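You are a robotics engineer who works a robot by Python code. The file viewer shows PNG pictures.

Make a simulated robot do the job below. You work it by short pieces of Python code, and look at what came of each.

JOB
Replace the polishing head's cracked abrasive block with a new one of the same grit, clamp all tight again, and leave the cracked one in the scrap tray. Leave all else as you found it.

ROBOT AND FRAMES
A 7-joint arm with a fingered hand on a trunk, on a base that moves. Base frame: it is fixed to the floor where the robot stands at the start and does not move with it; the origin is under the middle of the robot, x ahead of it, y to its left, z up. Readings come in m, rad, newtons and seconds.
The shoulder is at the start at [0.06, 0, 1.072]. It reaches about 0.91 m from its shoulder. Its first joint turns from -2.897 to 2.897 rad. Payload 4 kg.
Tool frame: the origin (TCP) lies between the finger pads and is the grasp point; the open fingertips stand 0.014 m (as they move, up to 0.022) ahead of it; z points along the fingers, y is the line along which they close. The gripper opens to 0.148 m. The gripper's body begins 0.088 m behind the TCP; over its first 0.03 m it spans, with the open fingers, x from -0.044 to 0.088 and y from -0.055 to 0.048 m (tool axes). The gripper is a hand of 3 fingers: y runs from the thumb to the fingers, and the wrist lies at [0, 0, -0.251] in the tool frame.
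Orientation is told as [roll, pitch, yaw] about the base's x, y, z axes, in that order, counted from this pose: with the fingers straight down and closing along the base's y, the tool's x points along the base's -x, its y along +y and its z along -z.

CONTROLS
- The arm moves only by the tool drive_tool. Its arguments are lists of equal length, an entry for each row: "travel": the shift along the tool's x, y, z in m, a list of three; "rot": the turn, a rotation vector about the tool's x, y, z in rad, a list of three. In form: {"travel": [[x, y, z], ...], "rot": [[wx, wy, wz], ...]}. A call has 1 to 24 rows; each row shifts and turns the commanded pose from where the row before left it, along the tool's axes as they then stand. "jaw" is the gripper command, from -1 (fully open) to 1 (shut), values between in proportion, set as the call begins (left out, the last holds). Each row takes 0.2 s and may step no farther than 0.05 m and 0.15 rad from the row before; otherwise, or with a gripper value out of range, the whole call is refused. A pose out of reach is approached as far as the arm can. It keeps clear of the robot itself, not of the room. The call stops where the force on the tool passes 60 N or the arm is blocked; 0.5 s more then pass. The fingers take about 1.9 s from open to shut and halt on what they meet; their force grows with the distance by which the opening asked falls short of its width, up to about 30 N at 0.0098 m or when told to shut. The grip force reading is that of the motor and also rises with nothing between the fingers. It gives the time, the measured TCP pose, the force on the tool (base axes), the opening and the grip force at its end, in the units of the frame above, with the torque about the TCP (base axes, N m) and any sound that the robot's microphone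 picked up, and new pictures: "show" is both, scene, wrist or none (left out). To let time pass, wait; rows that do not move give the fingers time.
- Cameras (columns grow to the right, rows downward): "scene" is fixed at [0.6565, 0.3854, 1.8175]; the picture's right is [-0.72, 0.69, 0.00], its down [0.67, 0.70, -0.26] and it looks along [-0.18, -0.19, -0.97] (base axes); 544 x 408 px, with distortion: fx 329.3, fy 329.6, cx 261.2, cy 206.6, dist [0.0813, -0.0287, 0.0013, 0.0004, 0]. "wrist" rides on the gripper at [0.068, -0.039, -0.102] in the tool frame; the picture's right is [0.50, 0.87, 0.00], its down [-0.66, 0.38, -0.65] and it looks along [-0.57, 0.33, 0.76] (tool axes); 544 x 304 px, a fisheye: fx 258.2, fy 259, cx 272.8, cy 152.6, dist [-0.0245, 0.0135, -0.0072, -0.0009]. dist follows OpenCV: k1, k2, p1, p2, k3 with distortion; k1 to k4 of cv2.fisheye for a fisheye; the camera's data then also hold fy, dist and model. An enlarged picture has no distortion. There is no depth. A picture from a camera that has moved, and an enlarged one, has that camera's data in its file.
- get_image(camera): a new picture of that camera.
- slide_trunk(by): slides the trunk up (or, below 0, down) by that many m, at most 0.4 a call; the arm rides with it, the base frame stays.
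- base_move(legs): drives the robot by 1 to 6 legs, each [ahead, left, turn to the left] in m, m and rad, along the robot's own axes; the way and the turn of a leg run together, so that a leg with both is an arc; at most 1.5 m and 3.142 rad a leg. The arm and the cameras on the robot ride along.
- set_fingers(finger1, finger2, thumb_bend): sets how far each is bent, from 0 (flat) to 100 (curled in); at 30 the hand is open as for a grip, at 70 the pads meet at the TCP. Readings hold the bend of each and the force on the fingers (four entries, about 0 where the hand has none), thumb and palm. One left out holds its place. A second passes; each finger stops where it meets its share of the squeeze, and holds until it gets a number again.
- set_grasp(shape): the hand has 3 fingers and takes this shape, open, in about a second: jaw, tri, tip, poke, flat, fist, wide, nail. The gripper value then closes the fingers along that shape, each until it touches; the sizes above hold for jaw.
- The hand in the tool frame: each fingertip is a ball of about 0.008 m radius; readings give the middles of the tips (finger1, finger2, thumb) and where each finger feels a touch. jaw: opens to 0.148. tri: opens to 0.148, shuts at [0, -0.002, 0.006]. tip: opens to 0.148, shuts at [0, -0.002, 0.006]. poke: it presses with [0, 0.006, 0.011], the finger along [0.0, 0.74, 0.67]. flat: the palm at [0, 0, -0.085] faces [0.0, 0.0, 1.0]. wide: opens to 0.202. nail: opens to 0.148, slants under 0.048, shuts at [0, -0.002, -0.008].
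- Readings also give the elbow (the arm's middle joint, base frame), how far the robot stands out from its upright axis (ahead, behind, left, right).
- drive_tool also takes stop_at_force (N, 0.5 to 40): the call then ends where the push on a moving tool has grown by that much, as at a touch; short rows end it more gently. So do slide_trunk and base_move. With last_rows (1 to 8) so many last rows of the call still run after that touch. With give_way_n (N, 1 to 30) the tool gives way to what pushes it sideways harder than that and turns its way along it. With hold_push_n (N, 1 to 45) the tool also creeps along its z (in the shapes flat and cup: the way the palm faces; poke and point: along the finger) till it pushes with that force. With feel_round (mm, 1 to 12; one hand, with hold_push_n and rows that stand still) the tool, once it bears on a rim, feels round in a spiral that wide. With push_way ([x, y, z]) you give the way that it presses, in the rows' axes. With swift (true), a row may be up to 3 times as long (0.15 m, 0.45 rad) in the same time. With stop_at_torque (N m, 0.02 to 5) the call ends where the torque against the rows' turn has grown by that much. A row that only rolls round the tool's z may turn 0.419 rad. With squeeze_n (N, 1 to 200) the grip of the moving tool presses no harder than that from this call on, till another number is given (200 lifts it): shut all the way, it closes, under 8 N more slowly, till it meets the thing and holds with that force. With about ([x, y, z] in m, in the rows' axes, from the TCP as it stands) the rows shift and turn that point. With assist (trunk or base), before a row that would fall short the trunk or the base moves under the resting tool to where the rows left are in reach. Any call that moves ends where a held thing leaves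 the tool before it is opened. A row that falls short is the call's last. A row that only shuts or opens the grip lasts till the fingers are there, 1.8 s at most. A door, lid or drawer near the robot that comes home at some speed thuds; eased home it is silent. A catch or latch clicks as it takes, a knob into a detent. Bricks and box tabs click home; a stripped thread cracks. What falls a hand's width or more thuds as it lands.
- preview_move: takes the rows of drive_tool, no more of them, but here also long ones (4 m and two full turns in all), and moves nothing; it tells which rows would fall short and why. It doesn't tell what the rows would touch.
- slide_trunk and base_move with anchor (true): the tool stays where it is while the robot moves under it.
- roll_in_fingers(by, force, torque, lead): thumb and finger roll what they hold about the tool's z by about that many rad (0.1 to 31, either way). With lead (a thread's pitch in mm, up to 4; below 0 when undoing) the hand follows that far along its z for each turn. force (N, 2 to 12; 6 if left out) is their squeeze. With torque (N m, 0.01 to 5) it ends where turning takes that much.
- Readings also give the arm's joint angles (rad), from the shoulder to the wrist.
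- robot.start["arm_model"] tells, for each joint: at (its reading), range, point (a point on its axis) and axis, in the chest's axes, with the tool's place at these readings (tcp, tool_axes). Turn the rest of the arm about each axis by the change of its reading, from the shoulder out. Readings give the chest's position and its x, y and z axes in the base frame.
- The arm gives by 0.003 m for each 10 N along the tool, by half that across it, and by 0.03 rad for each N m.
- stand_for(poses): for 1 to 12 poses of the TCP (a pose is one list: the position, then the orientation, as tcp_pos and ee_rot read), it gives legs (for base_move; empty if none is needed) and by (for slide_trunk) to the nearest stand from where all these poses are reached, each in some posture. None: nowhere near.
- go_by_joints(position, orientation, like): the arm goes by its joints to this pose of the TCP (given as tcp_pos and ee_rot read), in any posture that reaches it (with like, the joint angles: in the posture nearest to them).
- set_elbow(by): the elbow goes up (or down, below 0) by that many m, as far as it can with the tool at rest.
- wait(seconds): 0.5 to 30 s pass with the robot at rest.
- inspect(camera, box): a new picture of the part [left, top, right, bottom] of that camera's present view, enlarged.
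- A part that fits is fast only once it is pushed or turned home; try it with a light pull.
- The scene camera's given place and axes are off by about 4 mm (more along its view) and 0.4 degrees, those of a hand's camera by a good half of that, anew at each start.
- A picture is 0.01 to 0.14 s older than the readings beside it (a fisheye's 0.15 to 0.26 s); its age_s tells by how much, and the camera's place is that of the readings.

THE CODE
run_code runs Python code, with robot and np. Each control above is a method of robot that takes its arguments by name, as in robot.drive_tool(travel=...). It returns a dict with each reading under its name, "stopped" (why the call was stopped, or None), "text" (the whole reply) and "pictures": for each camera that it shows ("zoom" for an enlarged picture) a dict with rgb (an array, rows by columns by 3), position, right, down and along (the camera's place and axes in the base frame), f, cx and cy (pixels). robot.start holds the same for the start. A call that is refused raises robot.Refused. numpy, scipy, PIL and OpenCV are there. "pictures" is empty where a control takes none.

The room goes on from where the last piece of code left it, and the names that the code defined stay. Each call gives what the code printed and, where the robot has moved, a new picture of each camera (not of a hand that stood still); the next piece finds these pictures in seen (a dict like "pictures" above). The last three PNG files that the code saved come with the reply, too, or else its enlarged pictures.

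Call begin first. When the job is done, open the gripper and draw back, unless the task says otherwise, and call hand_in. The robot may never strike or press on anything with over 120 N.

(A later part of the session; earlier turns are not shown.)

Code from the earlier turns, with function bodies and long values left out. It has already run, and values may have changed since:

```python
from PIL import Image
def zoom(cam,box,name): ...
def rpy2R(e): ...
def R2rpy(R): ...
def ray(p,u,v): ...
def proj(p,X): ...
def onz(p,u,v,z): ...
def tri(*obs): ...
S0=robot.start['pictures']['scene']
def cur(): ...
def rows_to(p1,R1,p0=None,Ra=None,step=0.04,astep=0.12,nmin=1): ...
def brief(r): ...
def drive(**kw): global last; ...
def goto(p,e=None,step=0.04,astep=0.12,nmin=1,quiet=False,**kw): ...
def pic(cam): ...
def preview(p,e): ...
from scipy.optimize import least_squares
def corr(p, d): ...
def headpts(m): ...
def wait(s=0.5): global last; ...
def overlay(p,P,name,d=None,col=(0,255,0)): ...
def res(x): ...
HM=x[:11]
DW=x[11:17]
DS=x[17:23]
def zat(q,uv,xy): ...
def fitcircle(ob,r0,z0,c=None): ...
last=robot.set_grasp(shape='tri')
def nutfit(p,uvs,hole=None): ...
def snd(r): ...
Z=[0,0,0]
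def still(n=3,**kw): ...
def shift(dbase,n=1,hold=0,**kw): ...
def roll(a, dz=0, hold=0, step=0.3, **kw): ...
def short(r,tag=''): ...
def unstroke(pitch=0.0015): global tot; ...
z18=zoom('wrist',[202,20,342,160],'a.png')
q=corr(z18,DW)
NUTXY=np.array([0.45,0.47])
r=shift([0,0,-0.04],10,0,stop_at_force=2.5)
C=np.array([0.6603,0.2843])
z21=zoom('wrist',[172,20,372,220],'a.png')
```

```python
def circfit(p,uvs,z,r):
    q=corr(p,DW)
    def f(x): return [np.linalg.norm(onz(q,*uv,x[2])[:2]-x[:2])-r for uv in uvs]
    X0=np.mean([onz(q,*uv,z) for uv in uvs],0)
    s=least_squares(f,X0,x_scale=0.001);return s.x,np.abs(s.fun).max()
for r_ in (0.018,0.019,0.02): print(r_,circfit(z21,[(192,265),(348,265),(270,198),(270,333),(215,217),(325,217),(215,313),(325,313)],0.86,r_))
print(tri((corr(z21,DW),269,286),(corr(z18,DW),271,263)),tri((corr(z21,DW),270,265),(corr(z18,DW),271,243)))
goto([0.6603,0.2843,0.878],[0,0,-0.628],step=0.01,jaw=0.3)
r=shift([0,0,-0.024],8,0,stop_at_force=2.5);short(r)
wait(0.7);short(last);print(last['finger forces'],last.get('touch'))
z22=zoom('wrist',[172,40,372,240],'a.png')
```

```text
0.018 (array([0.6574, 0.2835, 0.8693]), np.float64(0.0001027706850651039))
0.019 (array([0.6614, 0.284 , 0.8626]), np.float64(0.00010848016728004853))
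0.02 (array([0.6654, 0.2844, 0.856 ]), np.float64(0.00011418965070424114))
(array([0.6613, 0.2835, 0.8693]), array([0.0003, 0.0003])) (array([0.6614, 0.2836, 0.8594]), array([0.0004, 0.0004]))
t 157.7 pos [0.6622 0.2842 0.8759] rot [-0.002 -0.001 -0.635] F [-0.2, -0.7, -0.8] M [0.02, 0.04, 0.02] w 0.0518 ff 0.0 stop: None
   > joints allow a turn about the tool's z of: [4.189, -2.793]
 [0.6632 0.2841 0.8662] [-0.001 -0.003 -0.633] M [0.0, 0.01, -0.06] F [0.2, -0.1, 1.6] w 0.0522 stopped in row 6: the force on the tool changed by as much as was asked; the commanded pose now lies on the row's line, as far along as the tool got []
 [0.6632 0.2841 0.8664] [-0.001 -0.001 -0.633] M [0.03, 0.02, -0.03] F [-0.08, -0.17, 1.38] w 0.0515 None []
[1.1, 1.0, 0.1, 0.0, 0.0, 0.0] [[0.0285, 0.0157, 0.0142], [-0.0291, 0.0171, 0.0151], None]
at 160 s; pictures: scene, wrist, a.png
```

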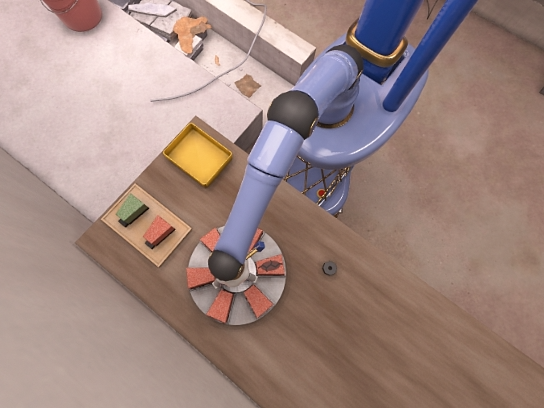

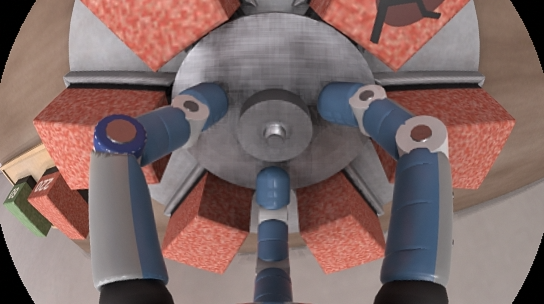

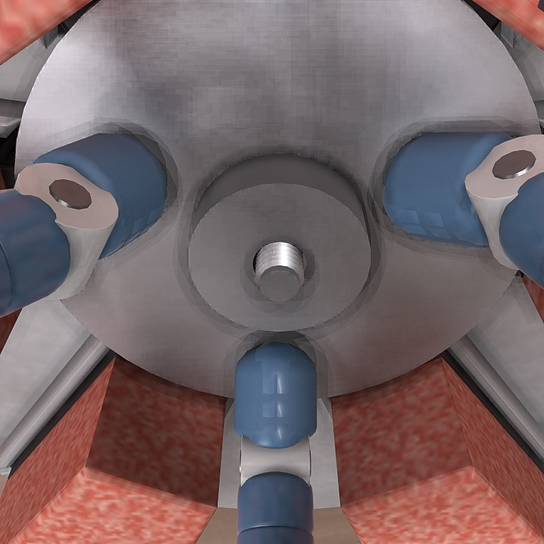

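```python
X,e=circfit(z22,[(188,255),(371,255),(280,183),(280,332),(213,205),(346,205),(214,307),(345,308)],0.862,0.019)
p0,Rc=cur();d=Rc.T@(X-p0);print(X,e,d)
r=drive(travel=[[d[0],d[1],0],Z],rot=[Z,Z]);short(r)
r=still(5,jaw=1,squeeze_n=14,hold_push_n=3);short(r);wait(0.5);short(last);print(last['finger forces'],last.get('touch'),last['fingertips'])
z23=zoom('wrist',[172,40,372,240],'a.png')
disc_grip=(np.array(last['tcp_pos']),np.array(last['ee_rot']))
r=shift([0,0,0.006],3,4);short(r);print(last['finger forces'],last.get('touch'))
wait(0.6);short(last)
z24=zoom('wrist',[172,40,372,240],'b.png')
```

```text
[0.6607 0.2845 0.8629] 0.0003362704430162067 [ 0.0022 -0.0012  0.0035]
 [0.6589 0.2853 0.8661] [-0.001 -0.003 -0.633] M [0.02, 0.0, -0.01] F [0.3, -0.1, 0.8] w 0.0524 None []
 [0.66   0.2843 0.8661] [-0.001 -0.001 -0.633] M [-0.02, 0.0, 0.02] F [0.46, 0.53, 2.69] w 0.0332 None []
 [0.66   0.2843 0.8661] [-0.001 -0.001 -0.633] M [-0.03, 0.01, 0.0] F [0.45, 0.43, 2.64] w 0.0332 None []
[13.3, 11.8, 0.0, 0.0, 12.1, 0.1] [[0.0161, 0.0088, 0.0061], [-0.0173, 0.01, 0.0052], [0.001, -0.018, 0.0041]] [[0.0191, 0.0109, 0.0055], [-0.0209, 0.0127, 0.0055], [0.0004, -0.023, 0.0047]]
 [0.6587 0.2839 0.8682] [-0.002 -0.001 -0.633] M [0.02, 0.01, 0.01] F [0.03, -0.27, -4.85] w 0.0332 None []
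[11.6, 11.3, 0.0, 0.0, 11.7, 0.0] [[0.0146, 0.0081, 0.0049], [-0.0172, 0.0096, 0.005], [0.0012, -0.0178, 0.0047]]
 [0.6587 0.2839 0.8682] [-0.001 -0.001 -0.633] M [0.0, 0.02, 0.01] F [-0.25, -0.17, -4.8] w 0.033 None []
at 166 s; pictures: scene, wrist, a.png, b.png
```

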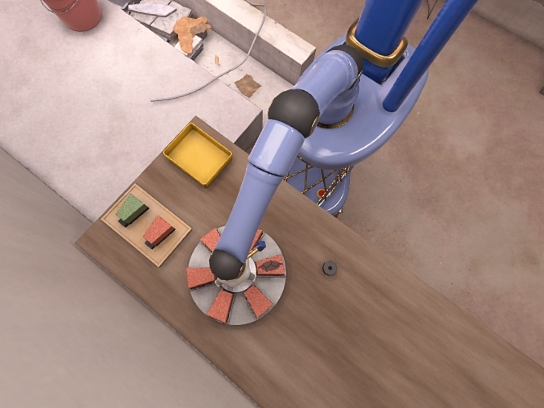

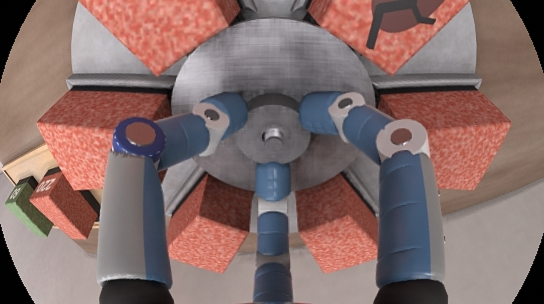

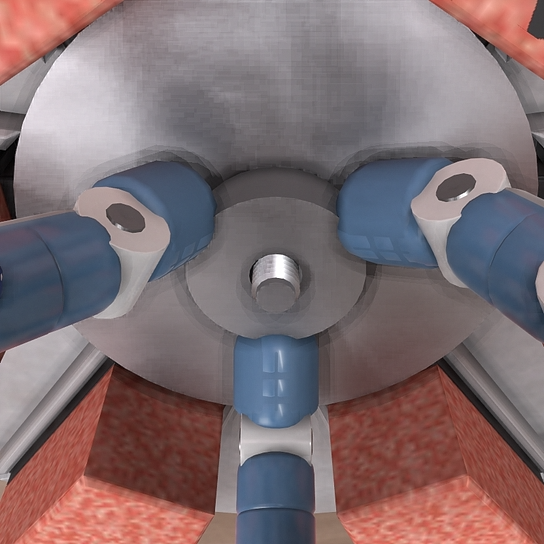

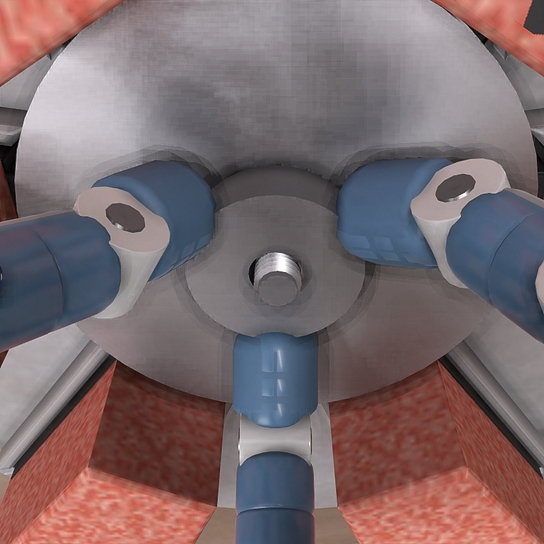

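```python
r=shift([0,0,0.004],2,4);short(r);print(last['finger forces'],last.get('touch'))
wait(3);short(last);print(last['finger forces'],last.get('touch'))
z25=zoom('wrist',[172,40,372,240],'a.png')
```

```text
[0.6602 0.2847 0.8725] [-0.001 -0.001 -0.633] M [-0.02, -0.03, -0.02] F [0.09, 0.01, -4.76] w 0.033 None []
[11.8, 11.0, 0.0, 0.0, 11.8, 0.0] [[0.0158, 0.0088, 0.0056], [-0.0177, 0.0102, 0.0044], [0.0013, -0.0189, 0.0054]]
 [0.6602 0.2847 0.8724] [-0.001 -0.001 -0.633] M [0.02, -0.01, -0.01] F [0.02, -0.13, -4.94] w 0.033 None []
[11.8, 10.9, 0.1, 0.0, 11.8, 0.0] [[0.0156, 0.0089, 0.0054], [-0.017, 0.0098, 0.0045], [0.0007, -0.0183, 0.0047]]
at 170 s; pictures: scene, wrist, a.png
```

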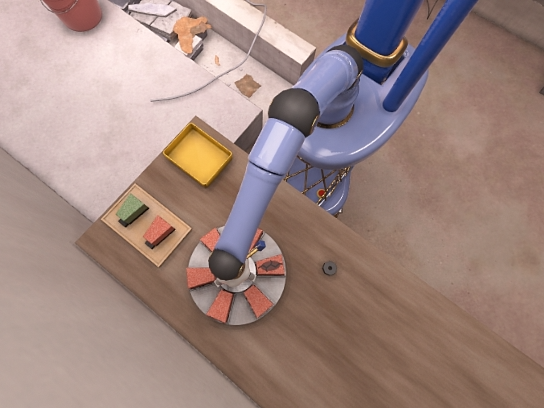

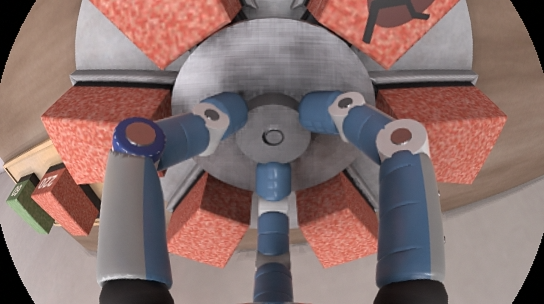

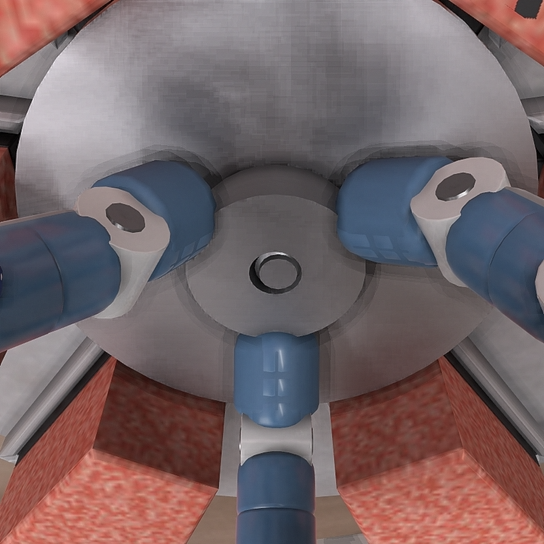

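```python
r=shift([0,0,0.018],6,3,stop_at_force=3);short(r)
wait(0.6);refA=(zoom('wrist',[172,40,372,240],'a.png'),np.array(last['tcp_pos']))
if not r['stopped']:
    r=shift([0,0,0.022],6,3,stop_at_force=3);short(r)
    wait(0.6);refB=(zoom('wrist',[122,0,422,280],'b.png'),np.array(last['tcp_pos']))
if not r['stopped']:
    r=shift([0,0,0.025],5,3);short(r)
```

```text
[0.6597 0.2826 0.892 ] [-0.002 -0.001 -0.633] M [0.01, 0.01, -0.01] F [-0.35, 0.29, -4.65] w 0.033 None []
 [0.6592 0.2832 0.9132] [-0.001 -0.001 -0.633] M [-0.02, 0.01, 0.02] F [-0.15, 0.01, -4.69] w 0.0324 None []
 [0.6596 0.2849 0.9397] [-0.002 -0.001 -0.633] M [-0.01, 0.01, -0.01] F [-0.11, 0.28, -4.62] w 0.0328 None []
at 177 s; pictures: scene, wrist, a.png, b.png
```

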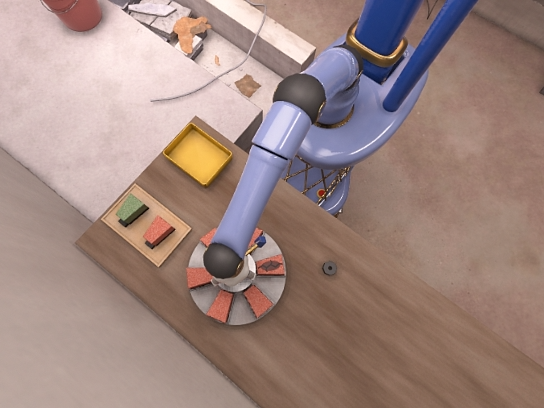

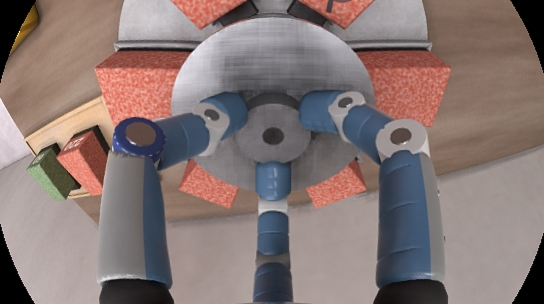

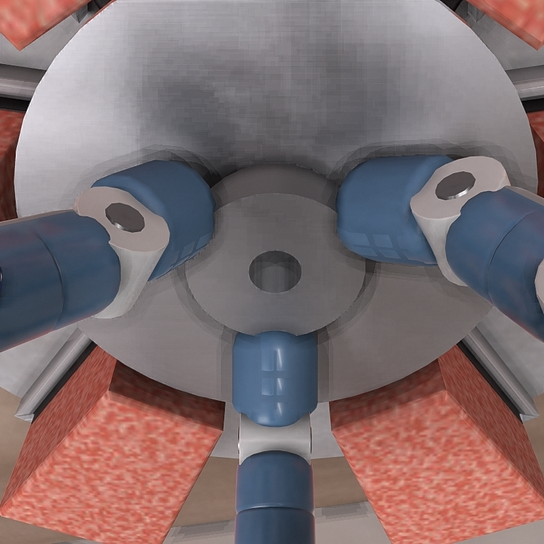

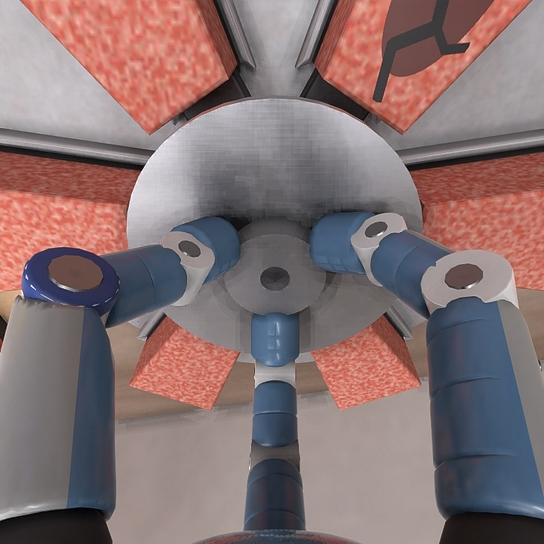

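```python
qs=corr(S0,DS)
for uv in [(191,123),(232,153),(206,186),(163,153)]: print('scrap',onz(qs,*uv,0.83))
for uv in [(196,116),(544,377)]: print('edge',onz(qs,*uv,0.80))
DXY=np.array([0.47,0.125])
goto([*DXY,0.94],[0,0,-0.628],step=0.015)
goto([*DXY,0.84],[0,0,-0.628],step=0.012)
r=shift([0,0,-0.03],10,0,stop_at_force=5.5);short(r)
wait(0.7);short(last);print(last['finger forces'],last.get('touch'))
```

```text
scrap [ 0.4401 -0.1798  0.83  ]
scrap [ 0.4144 -0.0068  0.83  ]
scrap [0.5502 0.0197 0.83  ]
scrap [ 0.5758 -0.1603  0.83  ]
edge [ 0.4036 -0.2052  0.8   ]
edge [0.2441 1.052  0.8   ]
t 181.2 pos [0.4697 0.1209 0.9392] rot [ 0.004 -0.002 -0.623] F [-0.8, -1.3, -5.0] M [0.01, -0.03, 0.01] w 0.0328 ff 14.3 stop: None
   > touch: [[0.0164, 0.0086, 0.0066], [-0.0171, 0.0101, 0.0048], [0.0016, -0.0178, 0.0049]]
   > joints allow a turn about the tool's z of: [4.887, -2.269]
t 183.4 pos [0.4704 0.1273 0.8379] rot [ 0.003 -0.001 -0.622] F [0.1, 0.9, -4.8] M [0.01, -0.01, -0.01] w 0.0327 ff 14.1 stop: None
   > touch: [[0.0157, 0.0076, 0.0064], [-0.0157, 0.0105, 0.0058], [0.0018, -0.0176, 0.0053]]
   > joints allow a turn about the tool's z of: [4.887, -3.142]
 [0.4701 0.1258 0.8205] [ 0.005 -0.002 -0.622] M [0.0, -0.02, 0.0] F [-0.7, 0.3, -3.7] w 0.0329 stopped in row 9: the force on the tool changed by as much as was asked; the commanded pose now lies on the row's line, as far along as the tool got []
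 [0.4701 0.1258 0.8206] [ 0.005 -0.002 -0.622] M [0.03, 0.03, -0.01] F [-0.04, 0.05, -3.73] w 0.0329 None []
[13.0, 11.8, 0.0, 0.0, 12.6, 0.0] [[0.0158, 0.0085, 0.0067], [-0.0164, 0.0096, 0.0046], [0.0014, -0.0176, 0.0047]]
at 186 s; pictures: scene, wrist
```

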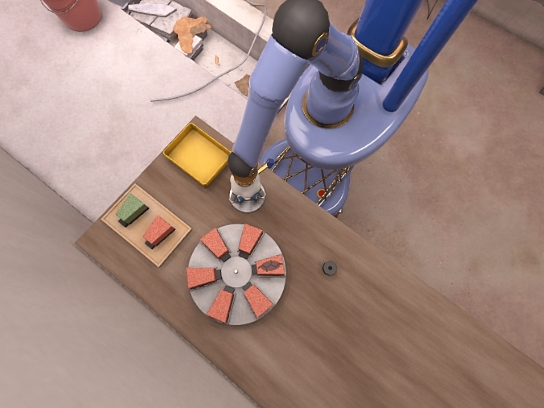

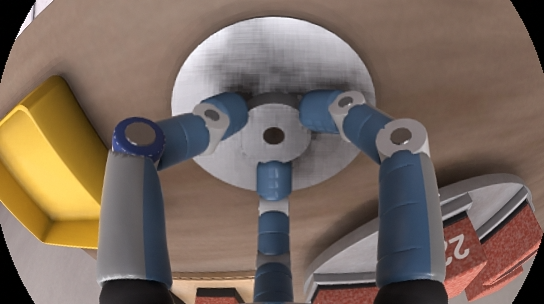

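```python
r=shift([0,0,-0.0015],2,4);short(r)
disc_park=(np.array(last['tcp_pos']),np.array(last['ee_rot']))
still(5,jaw=0.25);short(last)
shift([0,0,0.05],4,1);wait(0.6)
z26=zoom('wrist',[172,0,372,200],'b.png')
shift([0,0,0.08],2,0)
goto([0.60,0.33,0.96],[0,0,-0.628],jaw=-1)
wait(0.7)
z27=zoom('wrist',[172,0,372,200],'a.png')
z28=zoom('scene',[215,240,300,300],'c.png')
```

```text
[0.4698 0.1262 0.8203] [ 0.005 -0.002 -0.622] M [0.02, -0.01, 0.02] F [1.23, -1.75, 0.84] w 0.0329 None []
 [0.4697 0.1264 0.8204] [ 0.005 -0.002 -0.622] M [0.0, -0.02, -0.03] F [-0.28, 0.08, -0.15] w 0.0562 None []
t 194.7 pos [0.6014 0.3314 0.9571] rot [-0.008  0.011 -0.634] F [0.1, 0.0, 0.2] M [0.02, -0.01, -0.01] w 0.1476 ff 0.0 stop: None
   > joints allow a turn about the tool's z of: [4.014, -2.967]
at 195 s; pictures: scene, wrist, b.png, a.png, c.png
```

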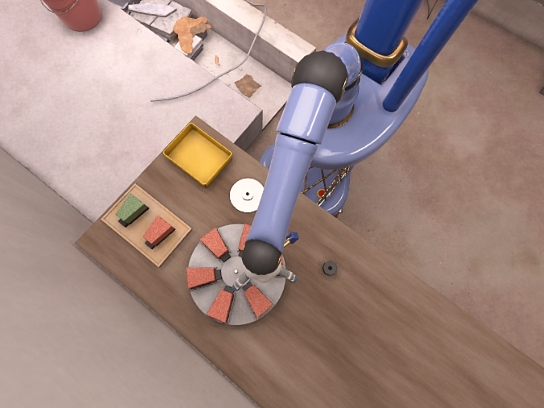

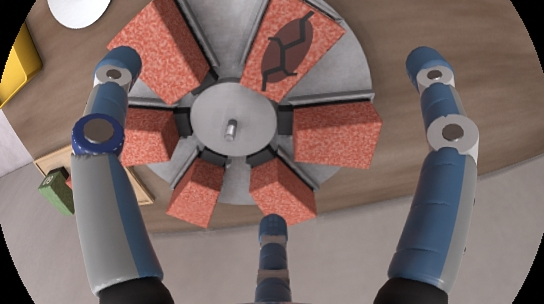

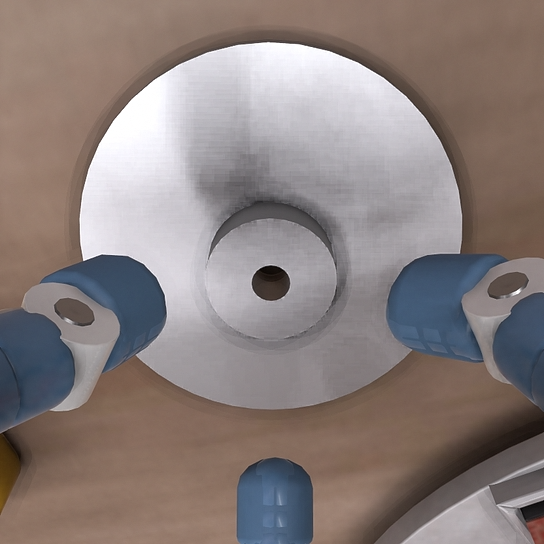

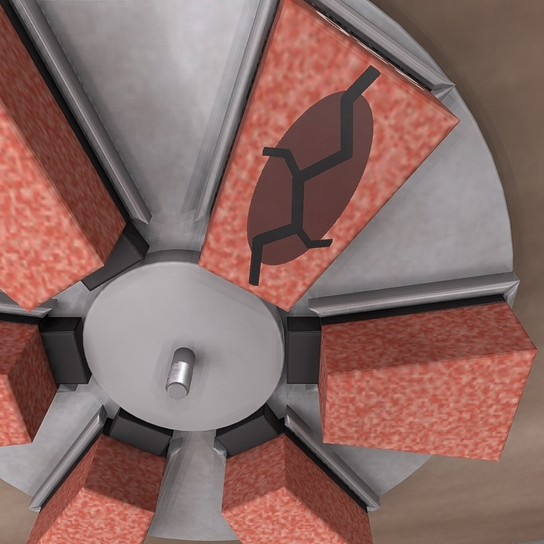

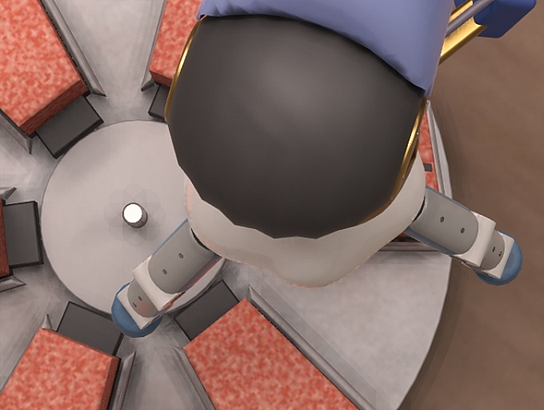

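```python
C=np.array([0.6606,0.2842]);th=HM[3];U=np.array([np.cos(th),np.sin(th)])
G=C+0.1094*U;psi=th+np.pi/2-2*np.pi;print(G,psi)
goto([*G,0.925],[0,0,psi],jaw=0.0)
wait(0.7);short(last)
z29=zoom('wrist',[152,0,392,220],'a.png')
overlay(z29,headpts(HM),'b.png')
```

```text
[0.572  0.3484] -2.1978930171055406
t 198.5 pos [0.5722 0.3494 0.9249] rot [ 0.003  0.001 -2.195] F [0.7, -0.6, 0.4] M [-0.01, -0.01, -0.01] w 0.0737 ff 0.0 stop: None
   > joints allow a turn about the tool's z of: [2.618, -4.712]
 [0.5721 0.3494 0.9251] [ 0.004 -0.001 -2.192] M [-0.02, -0.01, -0.01] F [0.22, -0.16, -0.07] w 0.0737 None []
at 199 s; pictures: scene, wrist, a.png, b.png
```

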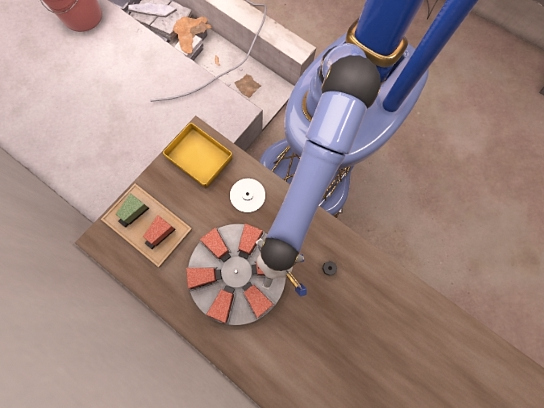

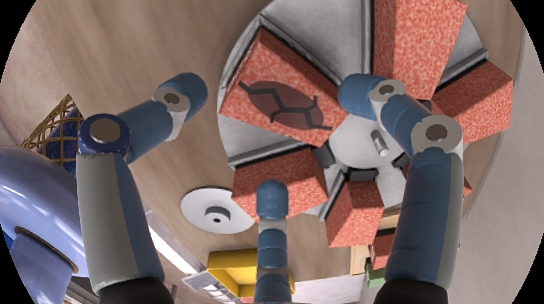

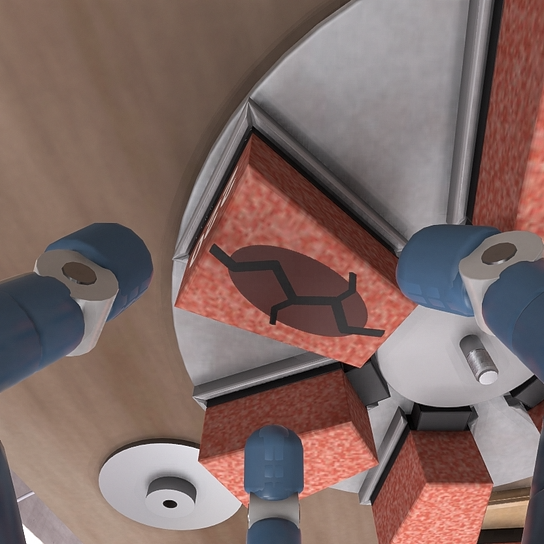

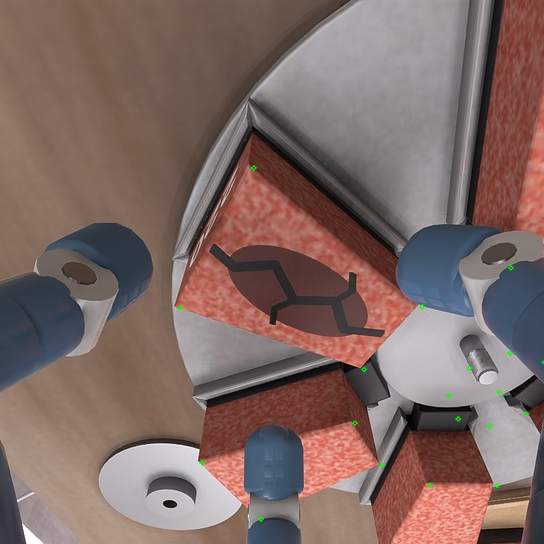

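```python
goto([*G,0.895],[0,0,psi],step=0.015)
r=shift([0,0,0.868-last['tcp_pos'][2]],7,0,stop_at_force=3);short(r)
wait(0.6);short(last)
z30=zoom('wrist',[142,20,402,260],'a.png');p30=(np.array(last['tcp_pos']),np.array(last['ee_rot']))
r=still(6,jaw=1,squeeze_n=7);wait(0.6);short(last);print(last['finger forces'],last.get('touch'),last['fingertips'])
z31=zoom('wrist',[142,20,402,260],'b.png')
```

```text
t 200.2 pos [0.5723 0.347  0.8935] rot [ 0.003 -0.002 -2.201] F [0.4, -0.5, 0.7] M [0.03, -0.01, 0.02] w 0.0737 ff 0.1 stop: None
   > joints allow a turn about the tool's z of: [2.618, -4.712]
 [0.5727 0.348  0.8701] [ 0.004  0.    -2.201] M [-0.01, -0.02, 0.03] F [-0.8, 0.4, -0.6] w 0.0737 None []
 [0.5726 0.348  0.8702] [ 0.004  0.    -2.201] M [0.0, -0.01, 0.0] F [0.25, 0.04, -0.01] w 0.0737 None []
 [0.5725 0.3484 0.87  ] [ 0.004  0.    -2.199] M [0.01, -0.02, 0.03] F [-0.56, 1.27, 0.27] w 0.0467 None []
[6.6, 5.0, 0.0, 0.0, 7.1, 0.0] [[0.0226, 0.0152, 0.0067], [-0.0217, 0.0149, 0.006], [-0.0002, -0.026, 0.0057]] [[0.0282, 0.016, 0.0064], [-0.0276, 0.0162, 0.0059], [0.0008, -0.0316, 0.0057]]
at 205 s; pictures: scene, wrist, a.png, b.png
```

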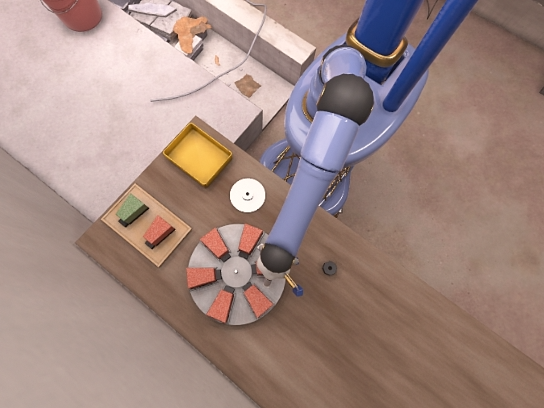

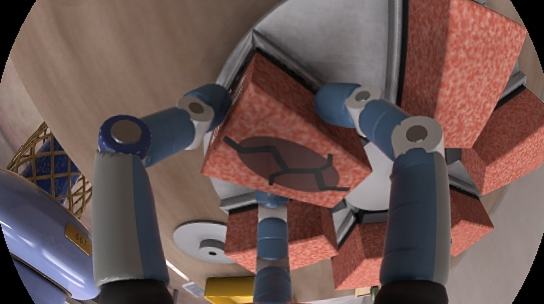

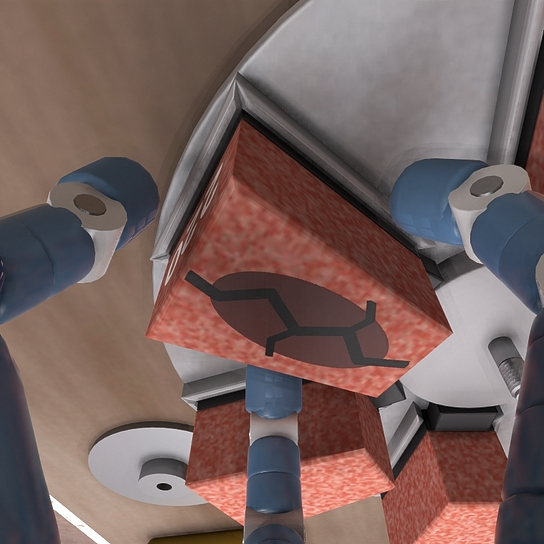

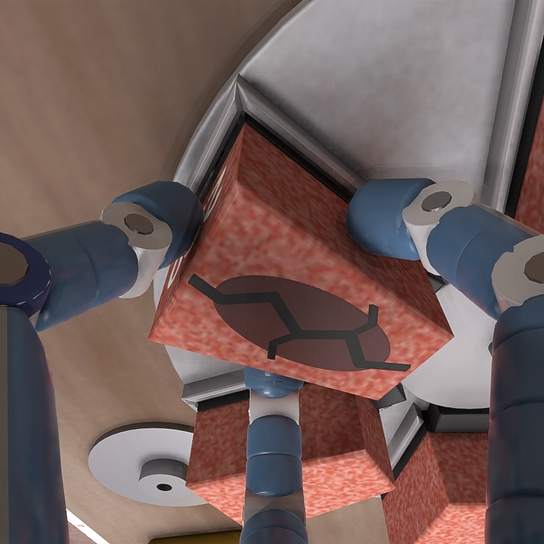

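```python
r=still(4,jaw=1,squeeze_n=18);wait(0.5);short(last)
z32=zoom('wrist',[142,20,402,260],'a.png');p32=(np.array(last['tcp_pos']),np.array(last['ee_rot']))
r=shift([0,0,0.015],5,3,stop_at_force=9);short(r)
wait(0.5);z33=zoom('wrist',[142,20,402,260],'b.png');p33=(np.array(last['tcp_pos']),np.array(last['ee_rot']))
if not r['stopped']:
    r=shift([0,0,0.07],7,3);short(r)
    wait(0.5);z34=zoom('wrist',[142,0,402,240],'c.png')
```

```text
[0.5725 0.3482 0.8697] [ 0.003  0.    -2.201] M [0.03, -0.02, -0.01] F [-0.6, 0.95, 0.38] w 0.0464 None []
 [0.5712 0.3479 0.8844] [ 0.003 -0.002 -2.201] M [0.03, 0.01, 0.01] F [-0.07, -0.07, -3.26] w 0.046 None []
 [0.5723 0.346  0.9539] [ 0.003 -0.002 -2.201] M [-0.02, 0.08, 0.0] F [-0.43, 0.01, -2.76] w 0.0459 None []
at 212 s; pictures: scene, wrist, a.png, b.png, c.png
```

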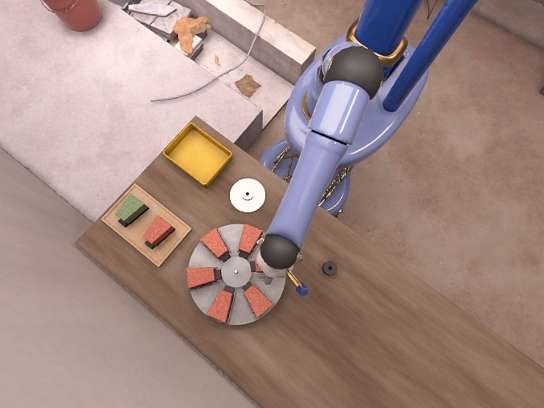

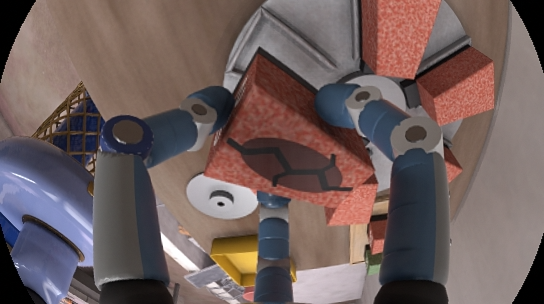

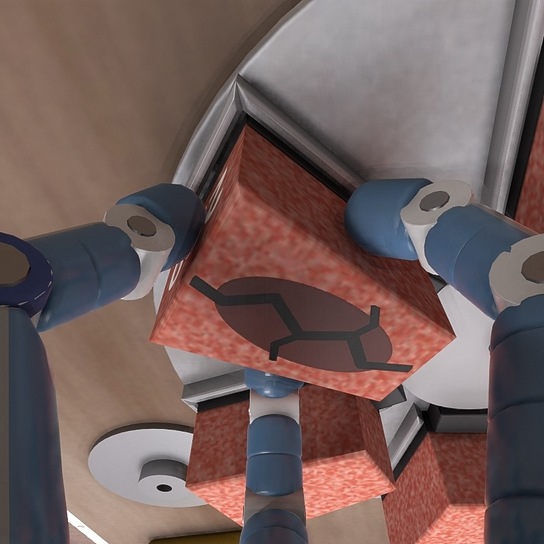

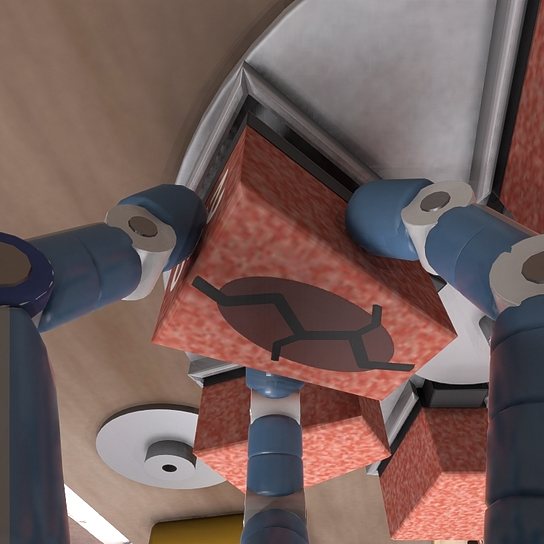

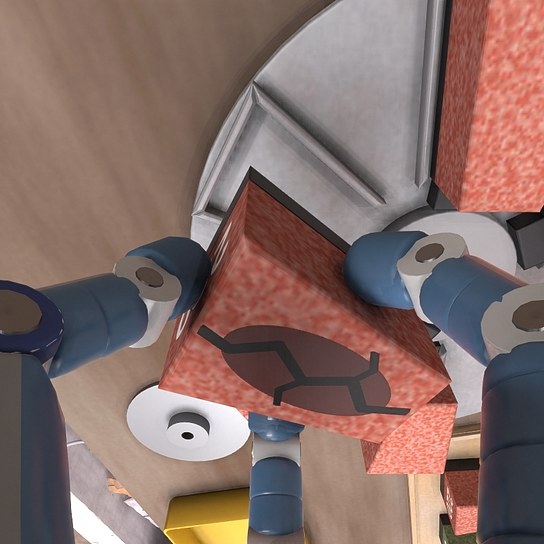

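```python
T_=np.array([0.495,-0.082])+0.012*np.array([-0.14,0.99])
goto([*T_,0.95],[0,0,-3.0],step=0.025)
wait(0.6);zz=zoom('wrist',[122,0,422,280],'a.png')
goto([*T_,0.875],[0,0,-3.0],step=0.015)
r=shift([0,0,-0.045],12,0,stop_at_force=4);short(r)
wait(0.6);short(last)
```

```text
t 215.6 pos [ 0.4932 -0.068   0.9491] rot [-0.006  0.006 -3.002] F [0.4, 0.3, -3.2] M [0.03, -0.03, -0.01] w 0.0456 ff 18.3 stop: None
   > touch: [[0.0216, 0.0154, 0.0056], [-0.022, 0.0157, 0.0053], [-0.0002, -0.0239, 0.006]]
   > joints allow a turn about the tool's z of: [2.967, -4.887]
t 217.8 pos [ 0.4932 -0.0725  0.8744] rot [ 0.    -0.004 -2.998] F [0.3, 0.8, -2.7] M [0.03, 0.02, 0.01] w 0.045 ff 17.8 stop: None
   > touch: [[0.0226, 0.0162, 0.0054], [-0.0226, 0.0161, 0.0049], [-0.0003, -0.0244, 0.0058]]
   > joints allow a turn about the tool's z of: [2.967, -4.887]
 [ 0.4928 -0.0719  0.8419] [ 0.002 -0.002 -2.998] M [-0.02, -0.03, 0.03] F [0.1, 0.8, -2.6] w 0.0454 stopped in row 11: the force on the tool changed by as much as was asked; the commanded pose now lies on the row's line, as far along as the tool got []
 [ 0.4928 -0.0719  0.8419] [ 0.002 -0.002 -2.998] M [-0.05, 0.01, 0.03] F [0.33, -0.07, -2.09] w 0.0457 None []
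at 221 s; pictures: scene, wrist, a.png
```

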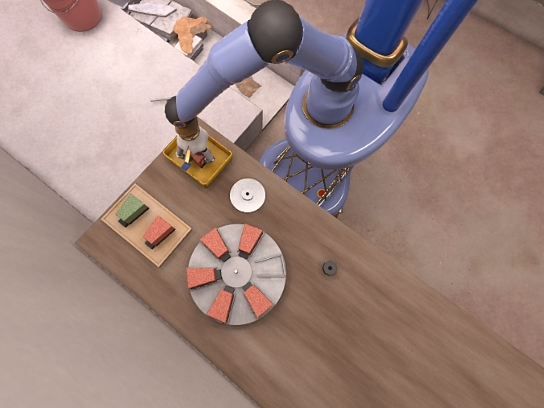

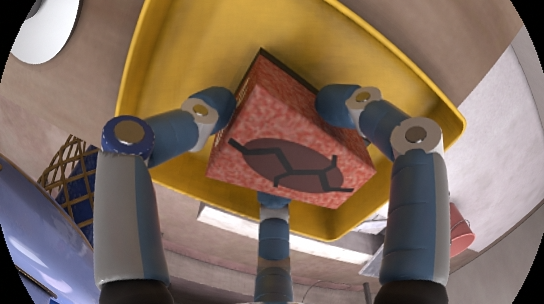

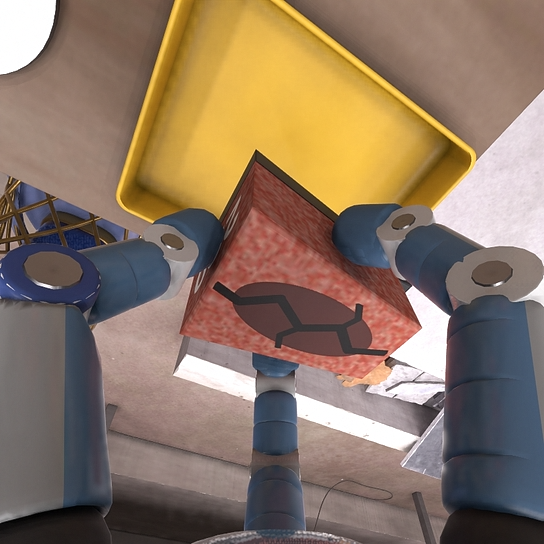

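```python
shift([0,0,-0.001],1,2)
r=still(5,jaw=0.05);short(r)
shift([0,0,0.09],5,0)
zs=zoom('scene',[215,240,300,300],'c.png')
zs2=zoom('scene',[130,205,190,255],'b.png')
q=corr(zs2,DS)
goto([0.70,0.03,0.93],[0,0,-1.44],jaw=0.0)
wait(0.7);print(last['joint angles'])
z35=zoom('wrist',[152,0,392,220],'a.png')
```

```text
[ 0.4928 -0.0714  0.8402] [ 0.002 -0.004 -3.   ] M [-0.05, -0.01, -0.01] F [-0.09, 0.1, 0.4] w 0.0701 None []
t 228.8 pos [0.7018 0.0297 0.9281] rot [-0.004  0.001 -1.436] F [0.1, 0.0, 0.2] M [0.0, 0.0, 0.01] w 0.074 ff 0.2 stop: None
   > joints allow a turn about the tool's z of: [3.665, -2.967]
[0.23, 0.888, -0.087, 1.038, 0.075, 1.218, -0.312]
at 229 s; pictures: scene, wrist, c.png, b.png, a.png
```

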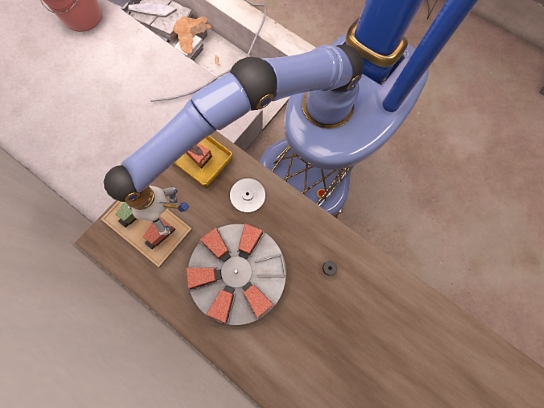

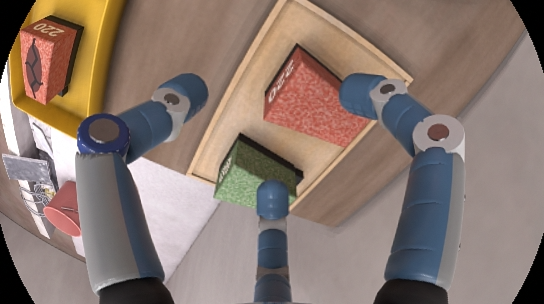

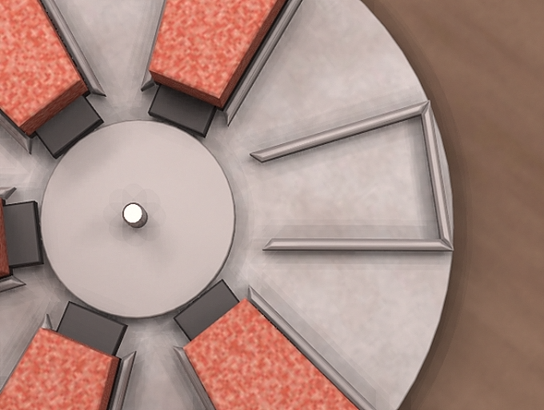

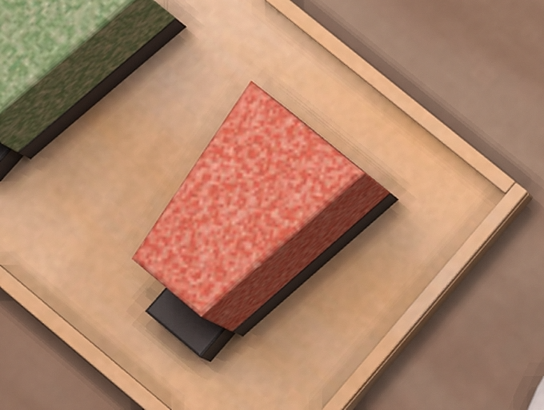

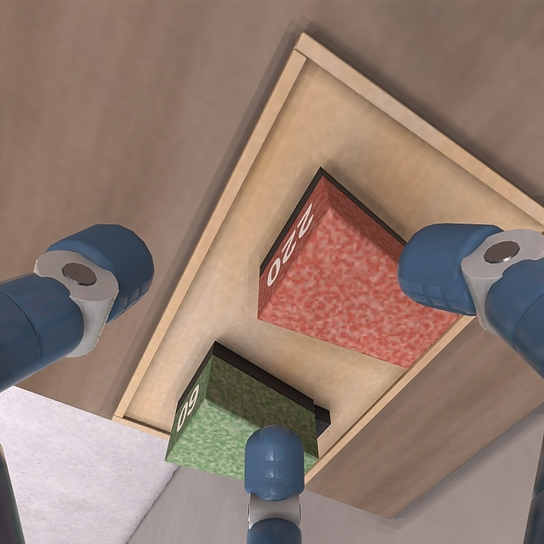

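```python
# block frame: origin at the middle of the wide end's top edge, a = outward direction
def blockpts(x):
    a=x[3];u=np.array([np.cos(a),np.sin(a)]);v=np.array([-u[1],u[0]]);L=HM[5]-HM[4]
    return np.array([[*(x[:2]+r_*u+w_*v),x[2]] for r_,w_ in ((-L,HM[6]),(0,HM[7]),(0,-HM[7]),(-L,-HM[6]))])
def blockfit(ob,x0):
    def f(x):
        P=blockpts(x);return np.concatenate([(proj(q,P[list(d.keys())])-np.array(list(d.values()))).ravel()*w for q,d,w in ob])
    s=least_squares(f,x0,x_scale=0.001);return s.x,np.abs(s.fun).max()
o1=(corr(z35,DW),{1:(258,319),2:(326,206),0:(407,368)},1)
o2=(corr(zs2,DS),{1:(252,82),2:(363,173),3:(201,317),0:(133,257)},0.5)
for ob in ([o1],[o2],[o1,o2]):
    xb,e=blockfit(ob,np.array([0.71,0.03,0.855,np.radians(188)]));print(xb,np.degrees(xb[3]),e)
ub=np.array([np.cos(xb[3]),np.sin(xb[3])]);G2=xb[:2]-0.026*ub;psi2=xb[3]+np.pi/2-2*np.pi;print(G2,psi2)
preview([*G2,0.845],[0,0,psi2])
goto([*G2,xb[2]+0.03],[0,0,psi2],step=0.015)
wait(0.7);short(last)
z36=zoom('wrist',[142,20,402,260],'a.png')
```

```text
[0.7105 0.0258 0.8595 3.2931] 188.6835870285751 1.6394961746697732
[0.7138 0.0236 0.8492 3.2812] 187.99666962620165 0.7155583624841313
[0.7123 0.025  0.8562 3.291 ] 188.56192286010338 2.4255606612784675
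[0.738  0.0289] -1.4213625825843224
every row is in reach
fingertips at the last pose, as now bent (base frame): [[0.752, 0.07, 0.839], [0.763, -0.007, 0.839], [0.691, 0.022, 0.839]]
t 230.7 pos [0.7362 0.0279 0.8862] rot [-0.004 -0.004 -1.419] F [-0.9, 0.0, 0.2] M [-0.02, -0.03, -0.01] w 0.074 ff 0.0 stop: None
   > joints allow a turn about the tool's z of: [3.491, -2.967]
 [0.7365 0.0279 0.8859] [-0.001 -0.004 -1.42 ] M [-0.03, -0.01, 0.01] F [-0.26, -0.04, 0.16] w 0.074 None []
at 231 s; pictures: scene, wrist, a.png
```

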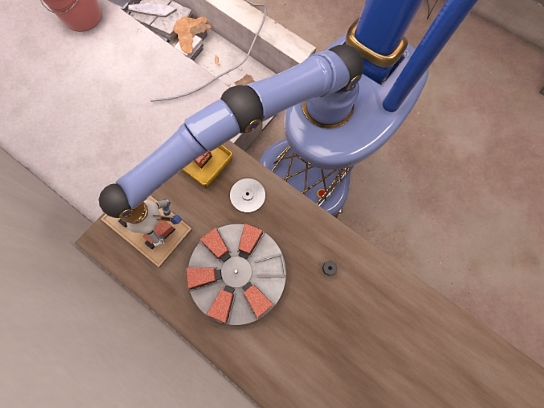

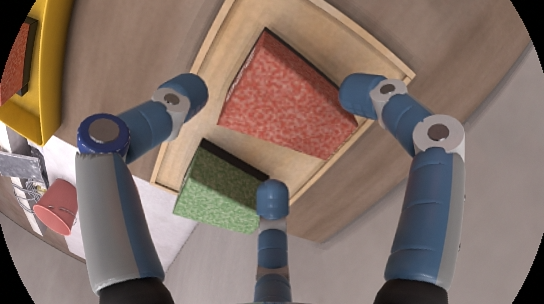

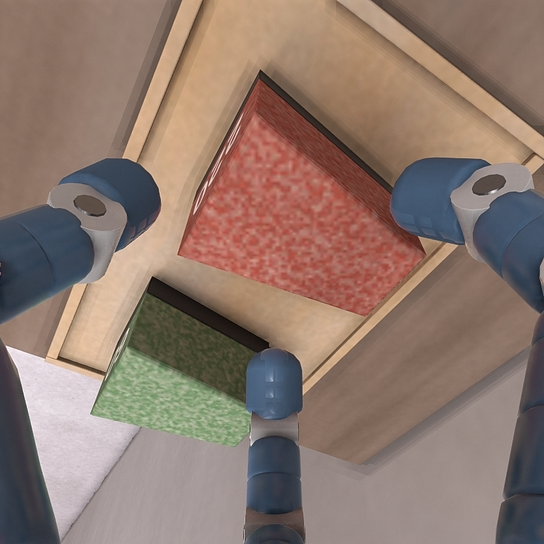

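```python
def inhand(p,pose,d):
    p0=np.array(pose[0]);Rc=rpy2R(pose[1])
    xb,e=blockfit([(corr(p,DW),d,1)],np.array([*(p0-0.026*Rc[:,1])[:2],p0[2],pose[1][2]-np.pi/2]))
    return xb,Rc.T@(xb[:3]-p0),(xb[3]+np.pi/2-pose[1][2]),e
print('old, open',inhand(z30,p30,{1:(145,335),2:(234,177),3:(452,332),0:(377,397)}))
print('old, held',inhand(z32,p32,{1:(150,341),2:(240,183),3:(455,335),0:(380,401)}))
xb,t,da,e=inhand(z36,(last['tcp_pos'],last['ee_rot']),{1:(178,254),2:(255,110),3:(425,254),0:(362,316)});print('new',xb,t,da,e)
```

```text
old, open (array([ 0.5512,  0.3646,  0.8821, -3.7721]), array([ 0.0008, -0.027 , -0.012 ]), np.float64(-0.000333152940948267), np.float64(1.0709661071471146))
old, held (array([ 0.5522,  0.3634,  0.8819, -3.7699]), array([ 0.0003, -0.0254, -0.0123]), np.float64(0.001861664337156732), np.float64(1.8385112780924828))
new [ 0.7118  0.0261  0.8591 -3.0091] [ 0.0021 -0.0247  0.0269] -0.018262410863487233 1.7971375547915613
at 231 s; pictures: none, as the robot has not moved
```

```python
r=drive(travel=[[0.0018,0.0008,0.005],Z],rot=[[0,0,0.014],Z]);short(r)
r=shift([0,0,-0.034],9,2,stop_at_force=3);short(r)
r=still(6,jaw=1,squeeze_n=7);wait(0.5);short(last);print(last['finger forces'],last.get('touch'),last['fingertips'])
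r=still(4,jaw=1,squeeze_n=18);wait(0.5);short(last)
z37=zoom('wrist',[142,20,402,260],'a.png');p37=(np.array(last['tcp_pos']),np.array(last['ee_rot']))
```

```text
[0.7366 0.0294 0.8827] [-0.004 -0.004 -1.438] M [0.0, -0.02, 0.02] F [-0.5, -0.2, -0.2] w 0.074 None []
 [0.7366 0.0301 0.8474] [-0.004 -0.004 -1.438] M [0.0, -0.03, -0.03] F [0.09, -0.02, -0.05] w 0.074 None []
 [0.7364 0.0301 0.8471] [-0.001 -0.004 -1.437] M [0.0, -0.02, 0.01] F [-0.96, -0.13, 0.25] w 0.0482 None []
[5.6, 5.0, 0.0, 0.1, 6.3, 0.0] [[0.0226, 0.0146, 0.0062], [-0.0215, 0.0144, 0.0054], [-0.0008, -0.0249, 0.0062]] [[0.0287, 0.0157, 0.006], [-0.0279, 0.0164, 0.0056], [0.0001, -0.031, 0.0055]]
 [0.7373 0.0297 0.8471] [-0.001 -0.005 -1.44 ] M [0.02, 0.0, -0.01] F [-0.48, -0.25, -0.2] w 0.0474 None []
at 239 s; pictures: scene, wrist, a.png
```

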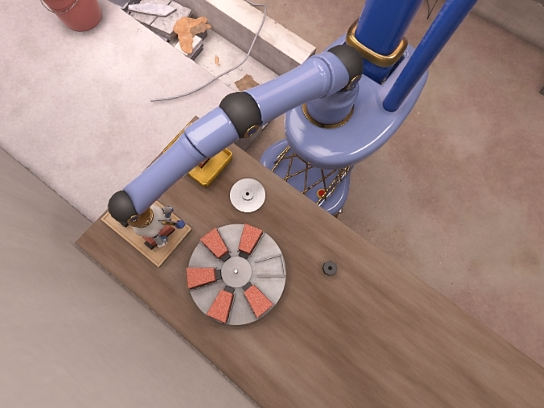

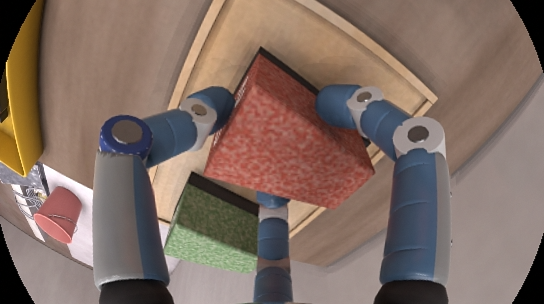

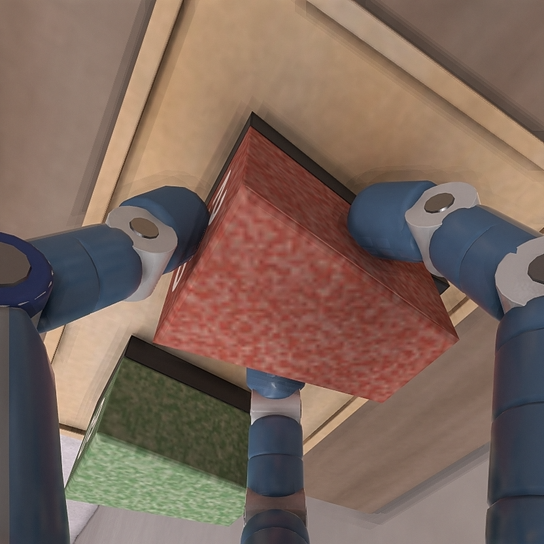

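```python
print('new, held',inhand(z37,p37,{1:(155,342),2:(245,185),3:(459,339),0:(384,403)}))
r=shift([0,0,0.02],4,2);short(r)
r=shift([-0.01,0,0.08],5,0);short(r)
goto([0.5718,0.3486,0.95],[0.003,0,-2.2],step=0.025)
goto([0.5718,0.3486,0.888],[0.003,0,-2.2],step=0.012)
wait(0.7);short(last)
z38=zoom('wrist',[142,20,402,260],'a.png');p38=(np.array(last['tcp_pos']),np.array(last['ee_rot']))
Image.fromarray(np.hstack([z33['rgb'],z38['rgb']])).save('b.png')
```

```text
new, held (array([ 0.713 ,  0.027 ,  0.8587, -3.0097]), array([ 0.0004, -0.0245, -0.0116]), np.float64(0.001142162134528224), np.float64(0.9295690148424001))
 [0.7375 0.0309 0.8672] [-0.003 -0.005 -1.44 ] M [-0.02, 0.03, 0.0] F [-0.25, -0.25, -2.92] w 0.0474 None []
 [0.7264 0.0293 0.9481] [-0.003 -0.005 -1.44 ] M [-0.02, 0.03, -0.01] F [0.5, 1.5, -3.9] w 0.0473 None []
t 245.4 pos [0.5722 0.3465 0.9509] rot [-0.007  0.003 -2.197] F [-0.3, -0.4, -2.7] M [0.03, 0.03, -0.02] w 0.0468 ff 18.0 stop: None
   > touch: [[0.0221, 0.0169, 0.0056], [-0.0222, 0.0166, 0.0045], [0.0008, -0.0231, 0.0051]]
   > joints allow a turn about the tool's z of: [2.618, -4.712]
t 247.1 pos [0.5703 0.3504 0.8881] rot [ 0.007 -0.002 -2.196] F [0.9, 1.3, -3.9] M [0.04, 0.05, 0.0] w 0.0454 ff 17.9 stop: None
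   > touch: [[0.0233, 0.0164, 0.006], [-0.0214, 0.0179, 0.0044], [-0.0004, -0.0223, 0.0057]]
   > joints allow a turn about the tool's z of: [2.618, -4.712]
 [0.5703 0.3504 0.8883] [ 0.007 -0.002 -2.196] M [0.01, 0.06, 0.01] F [0.04, -0.07, -3.01] w 0.0454 None []
at 248 s; pictures: scene, wrist, a.png, b.png
```

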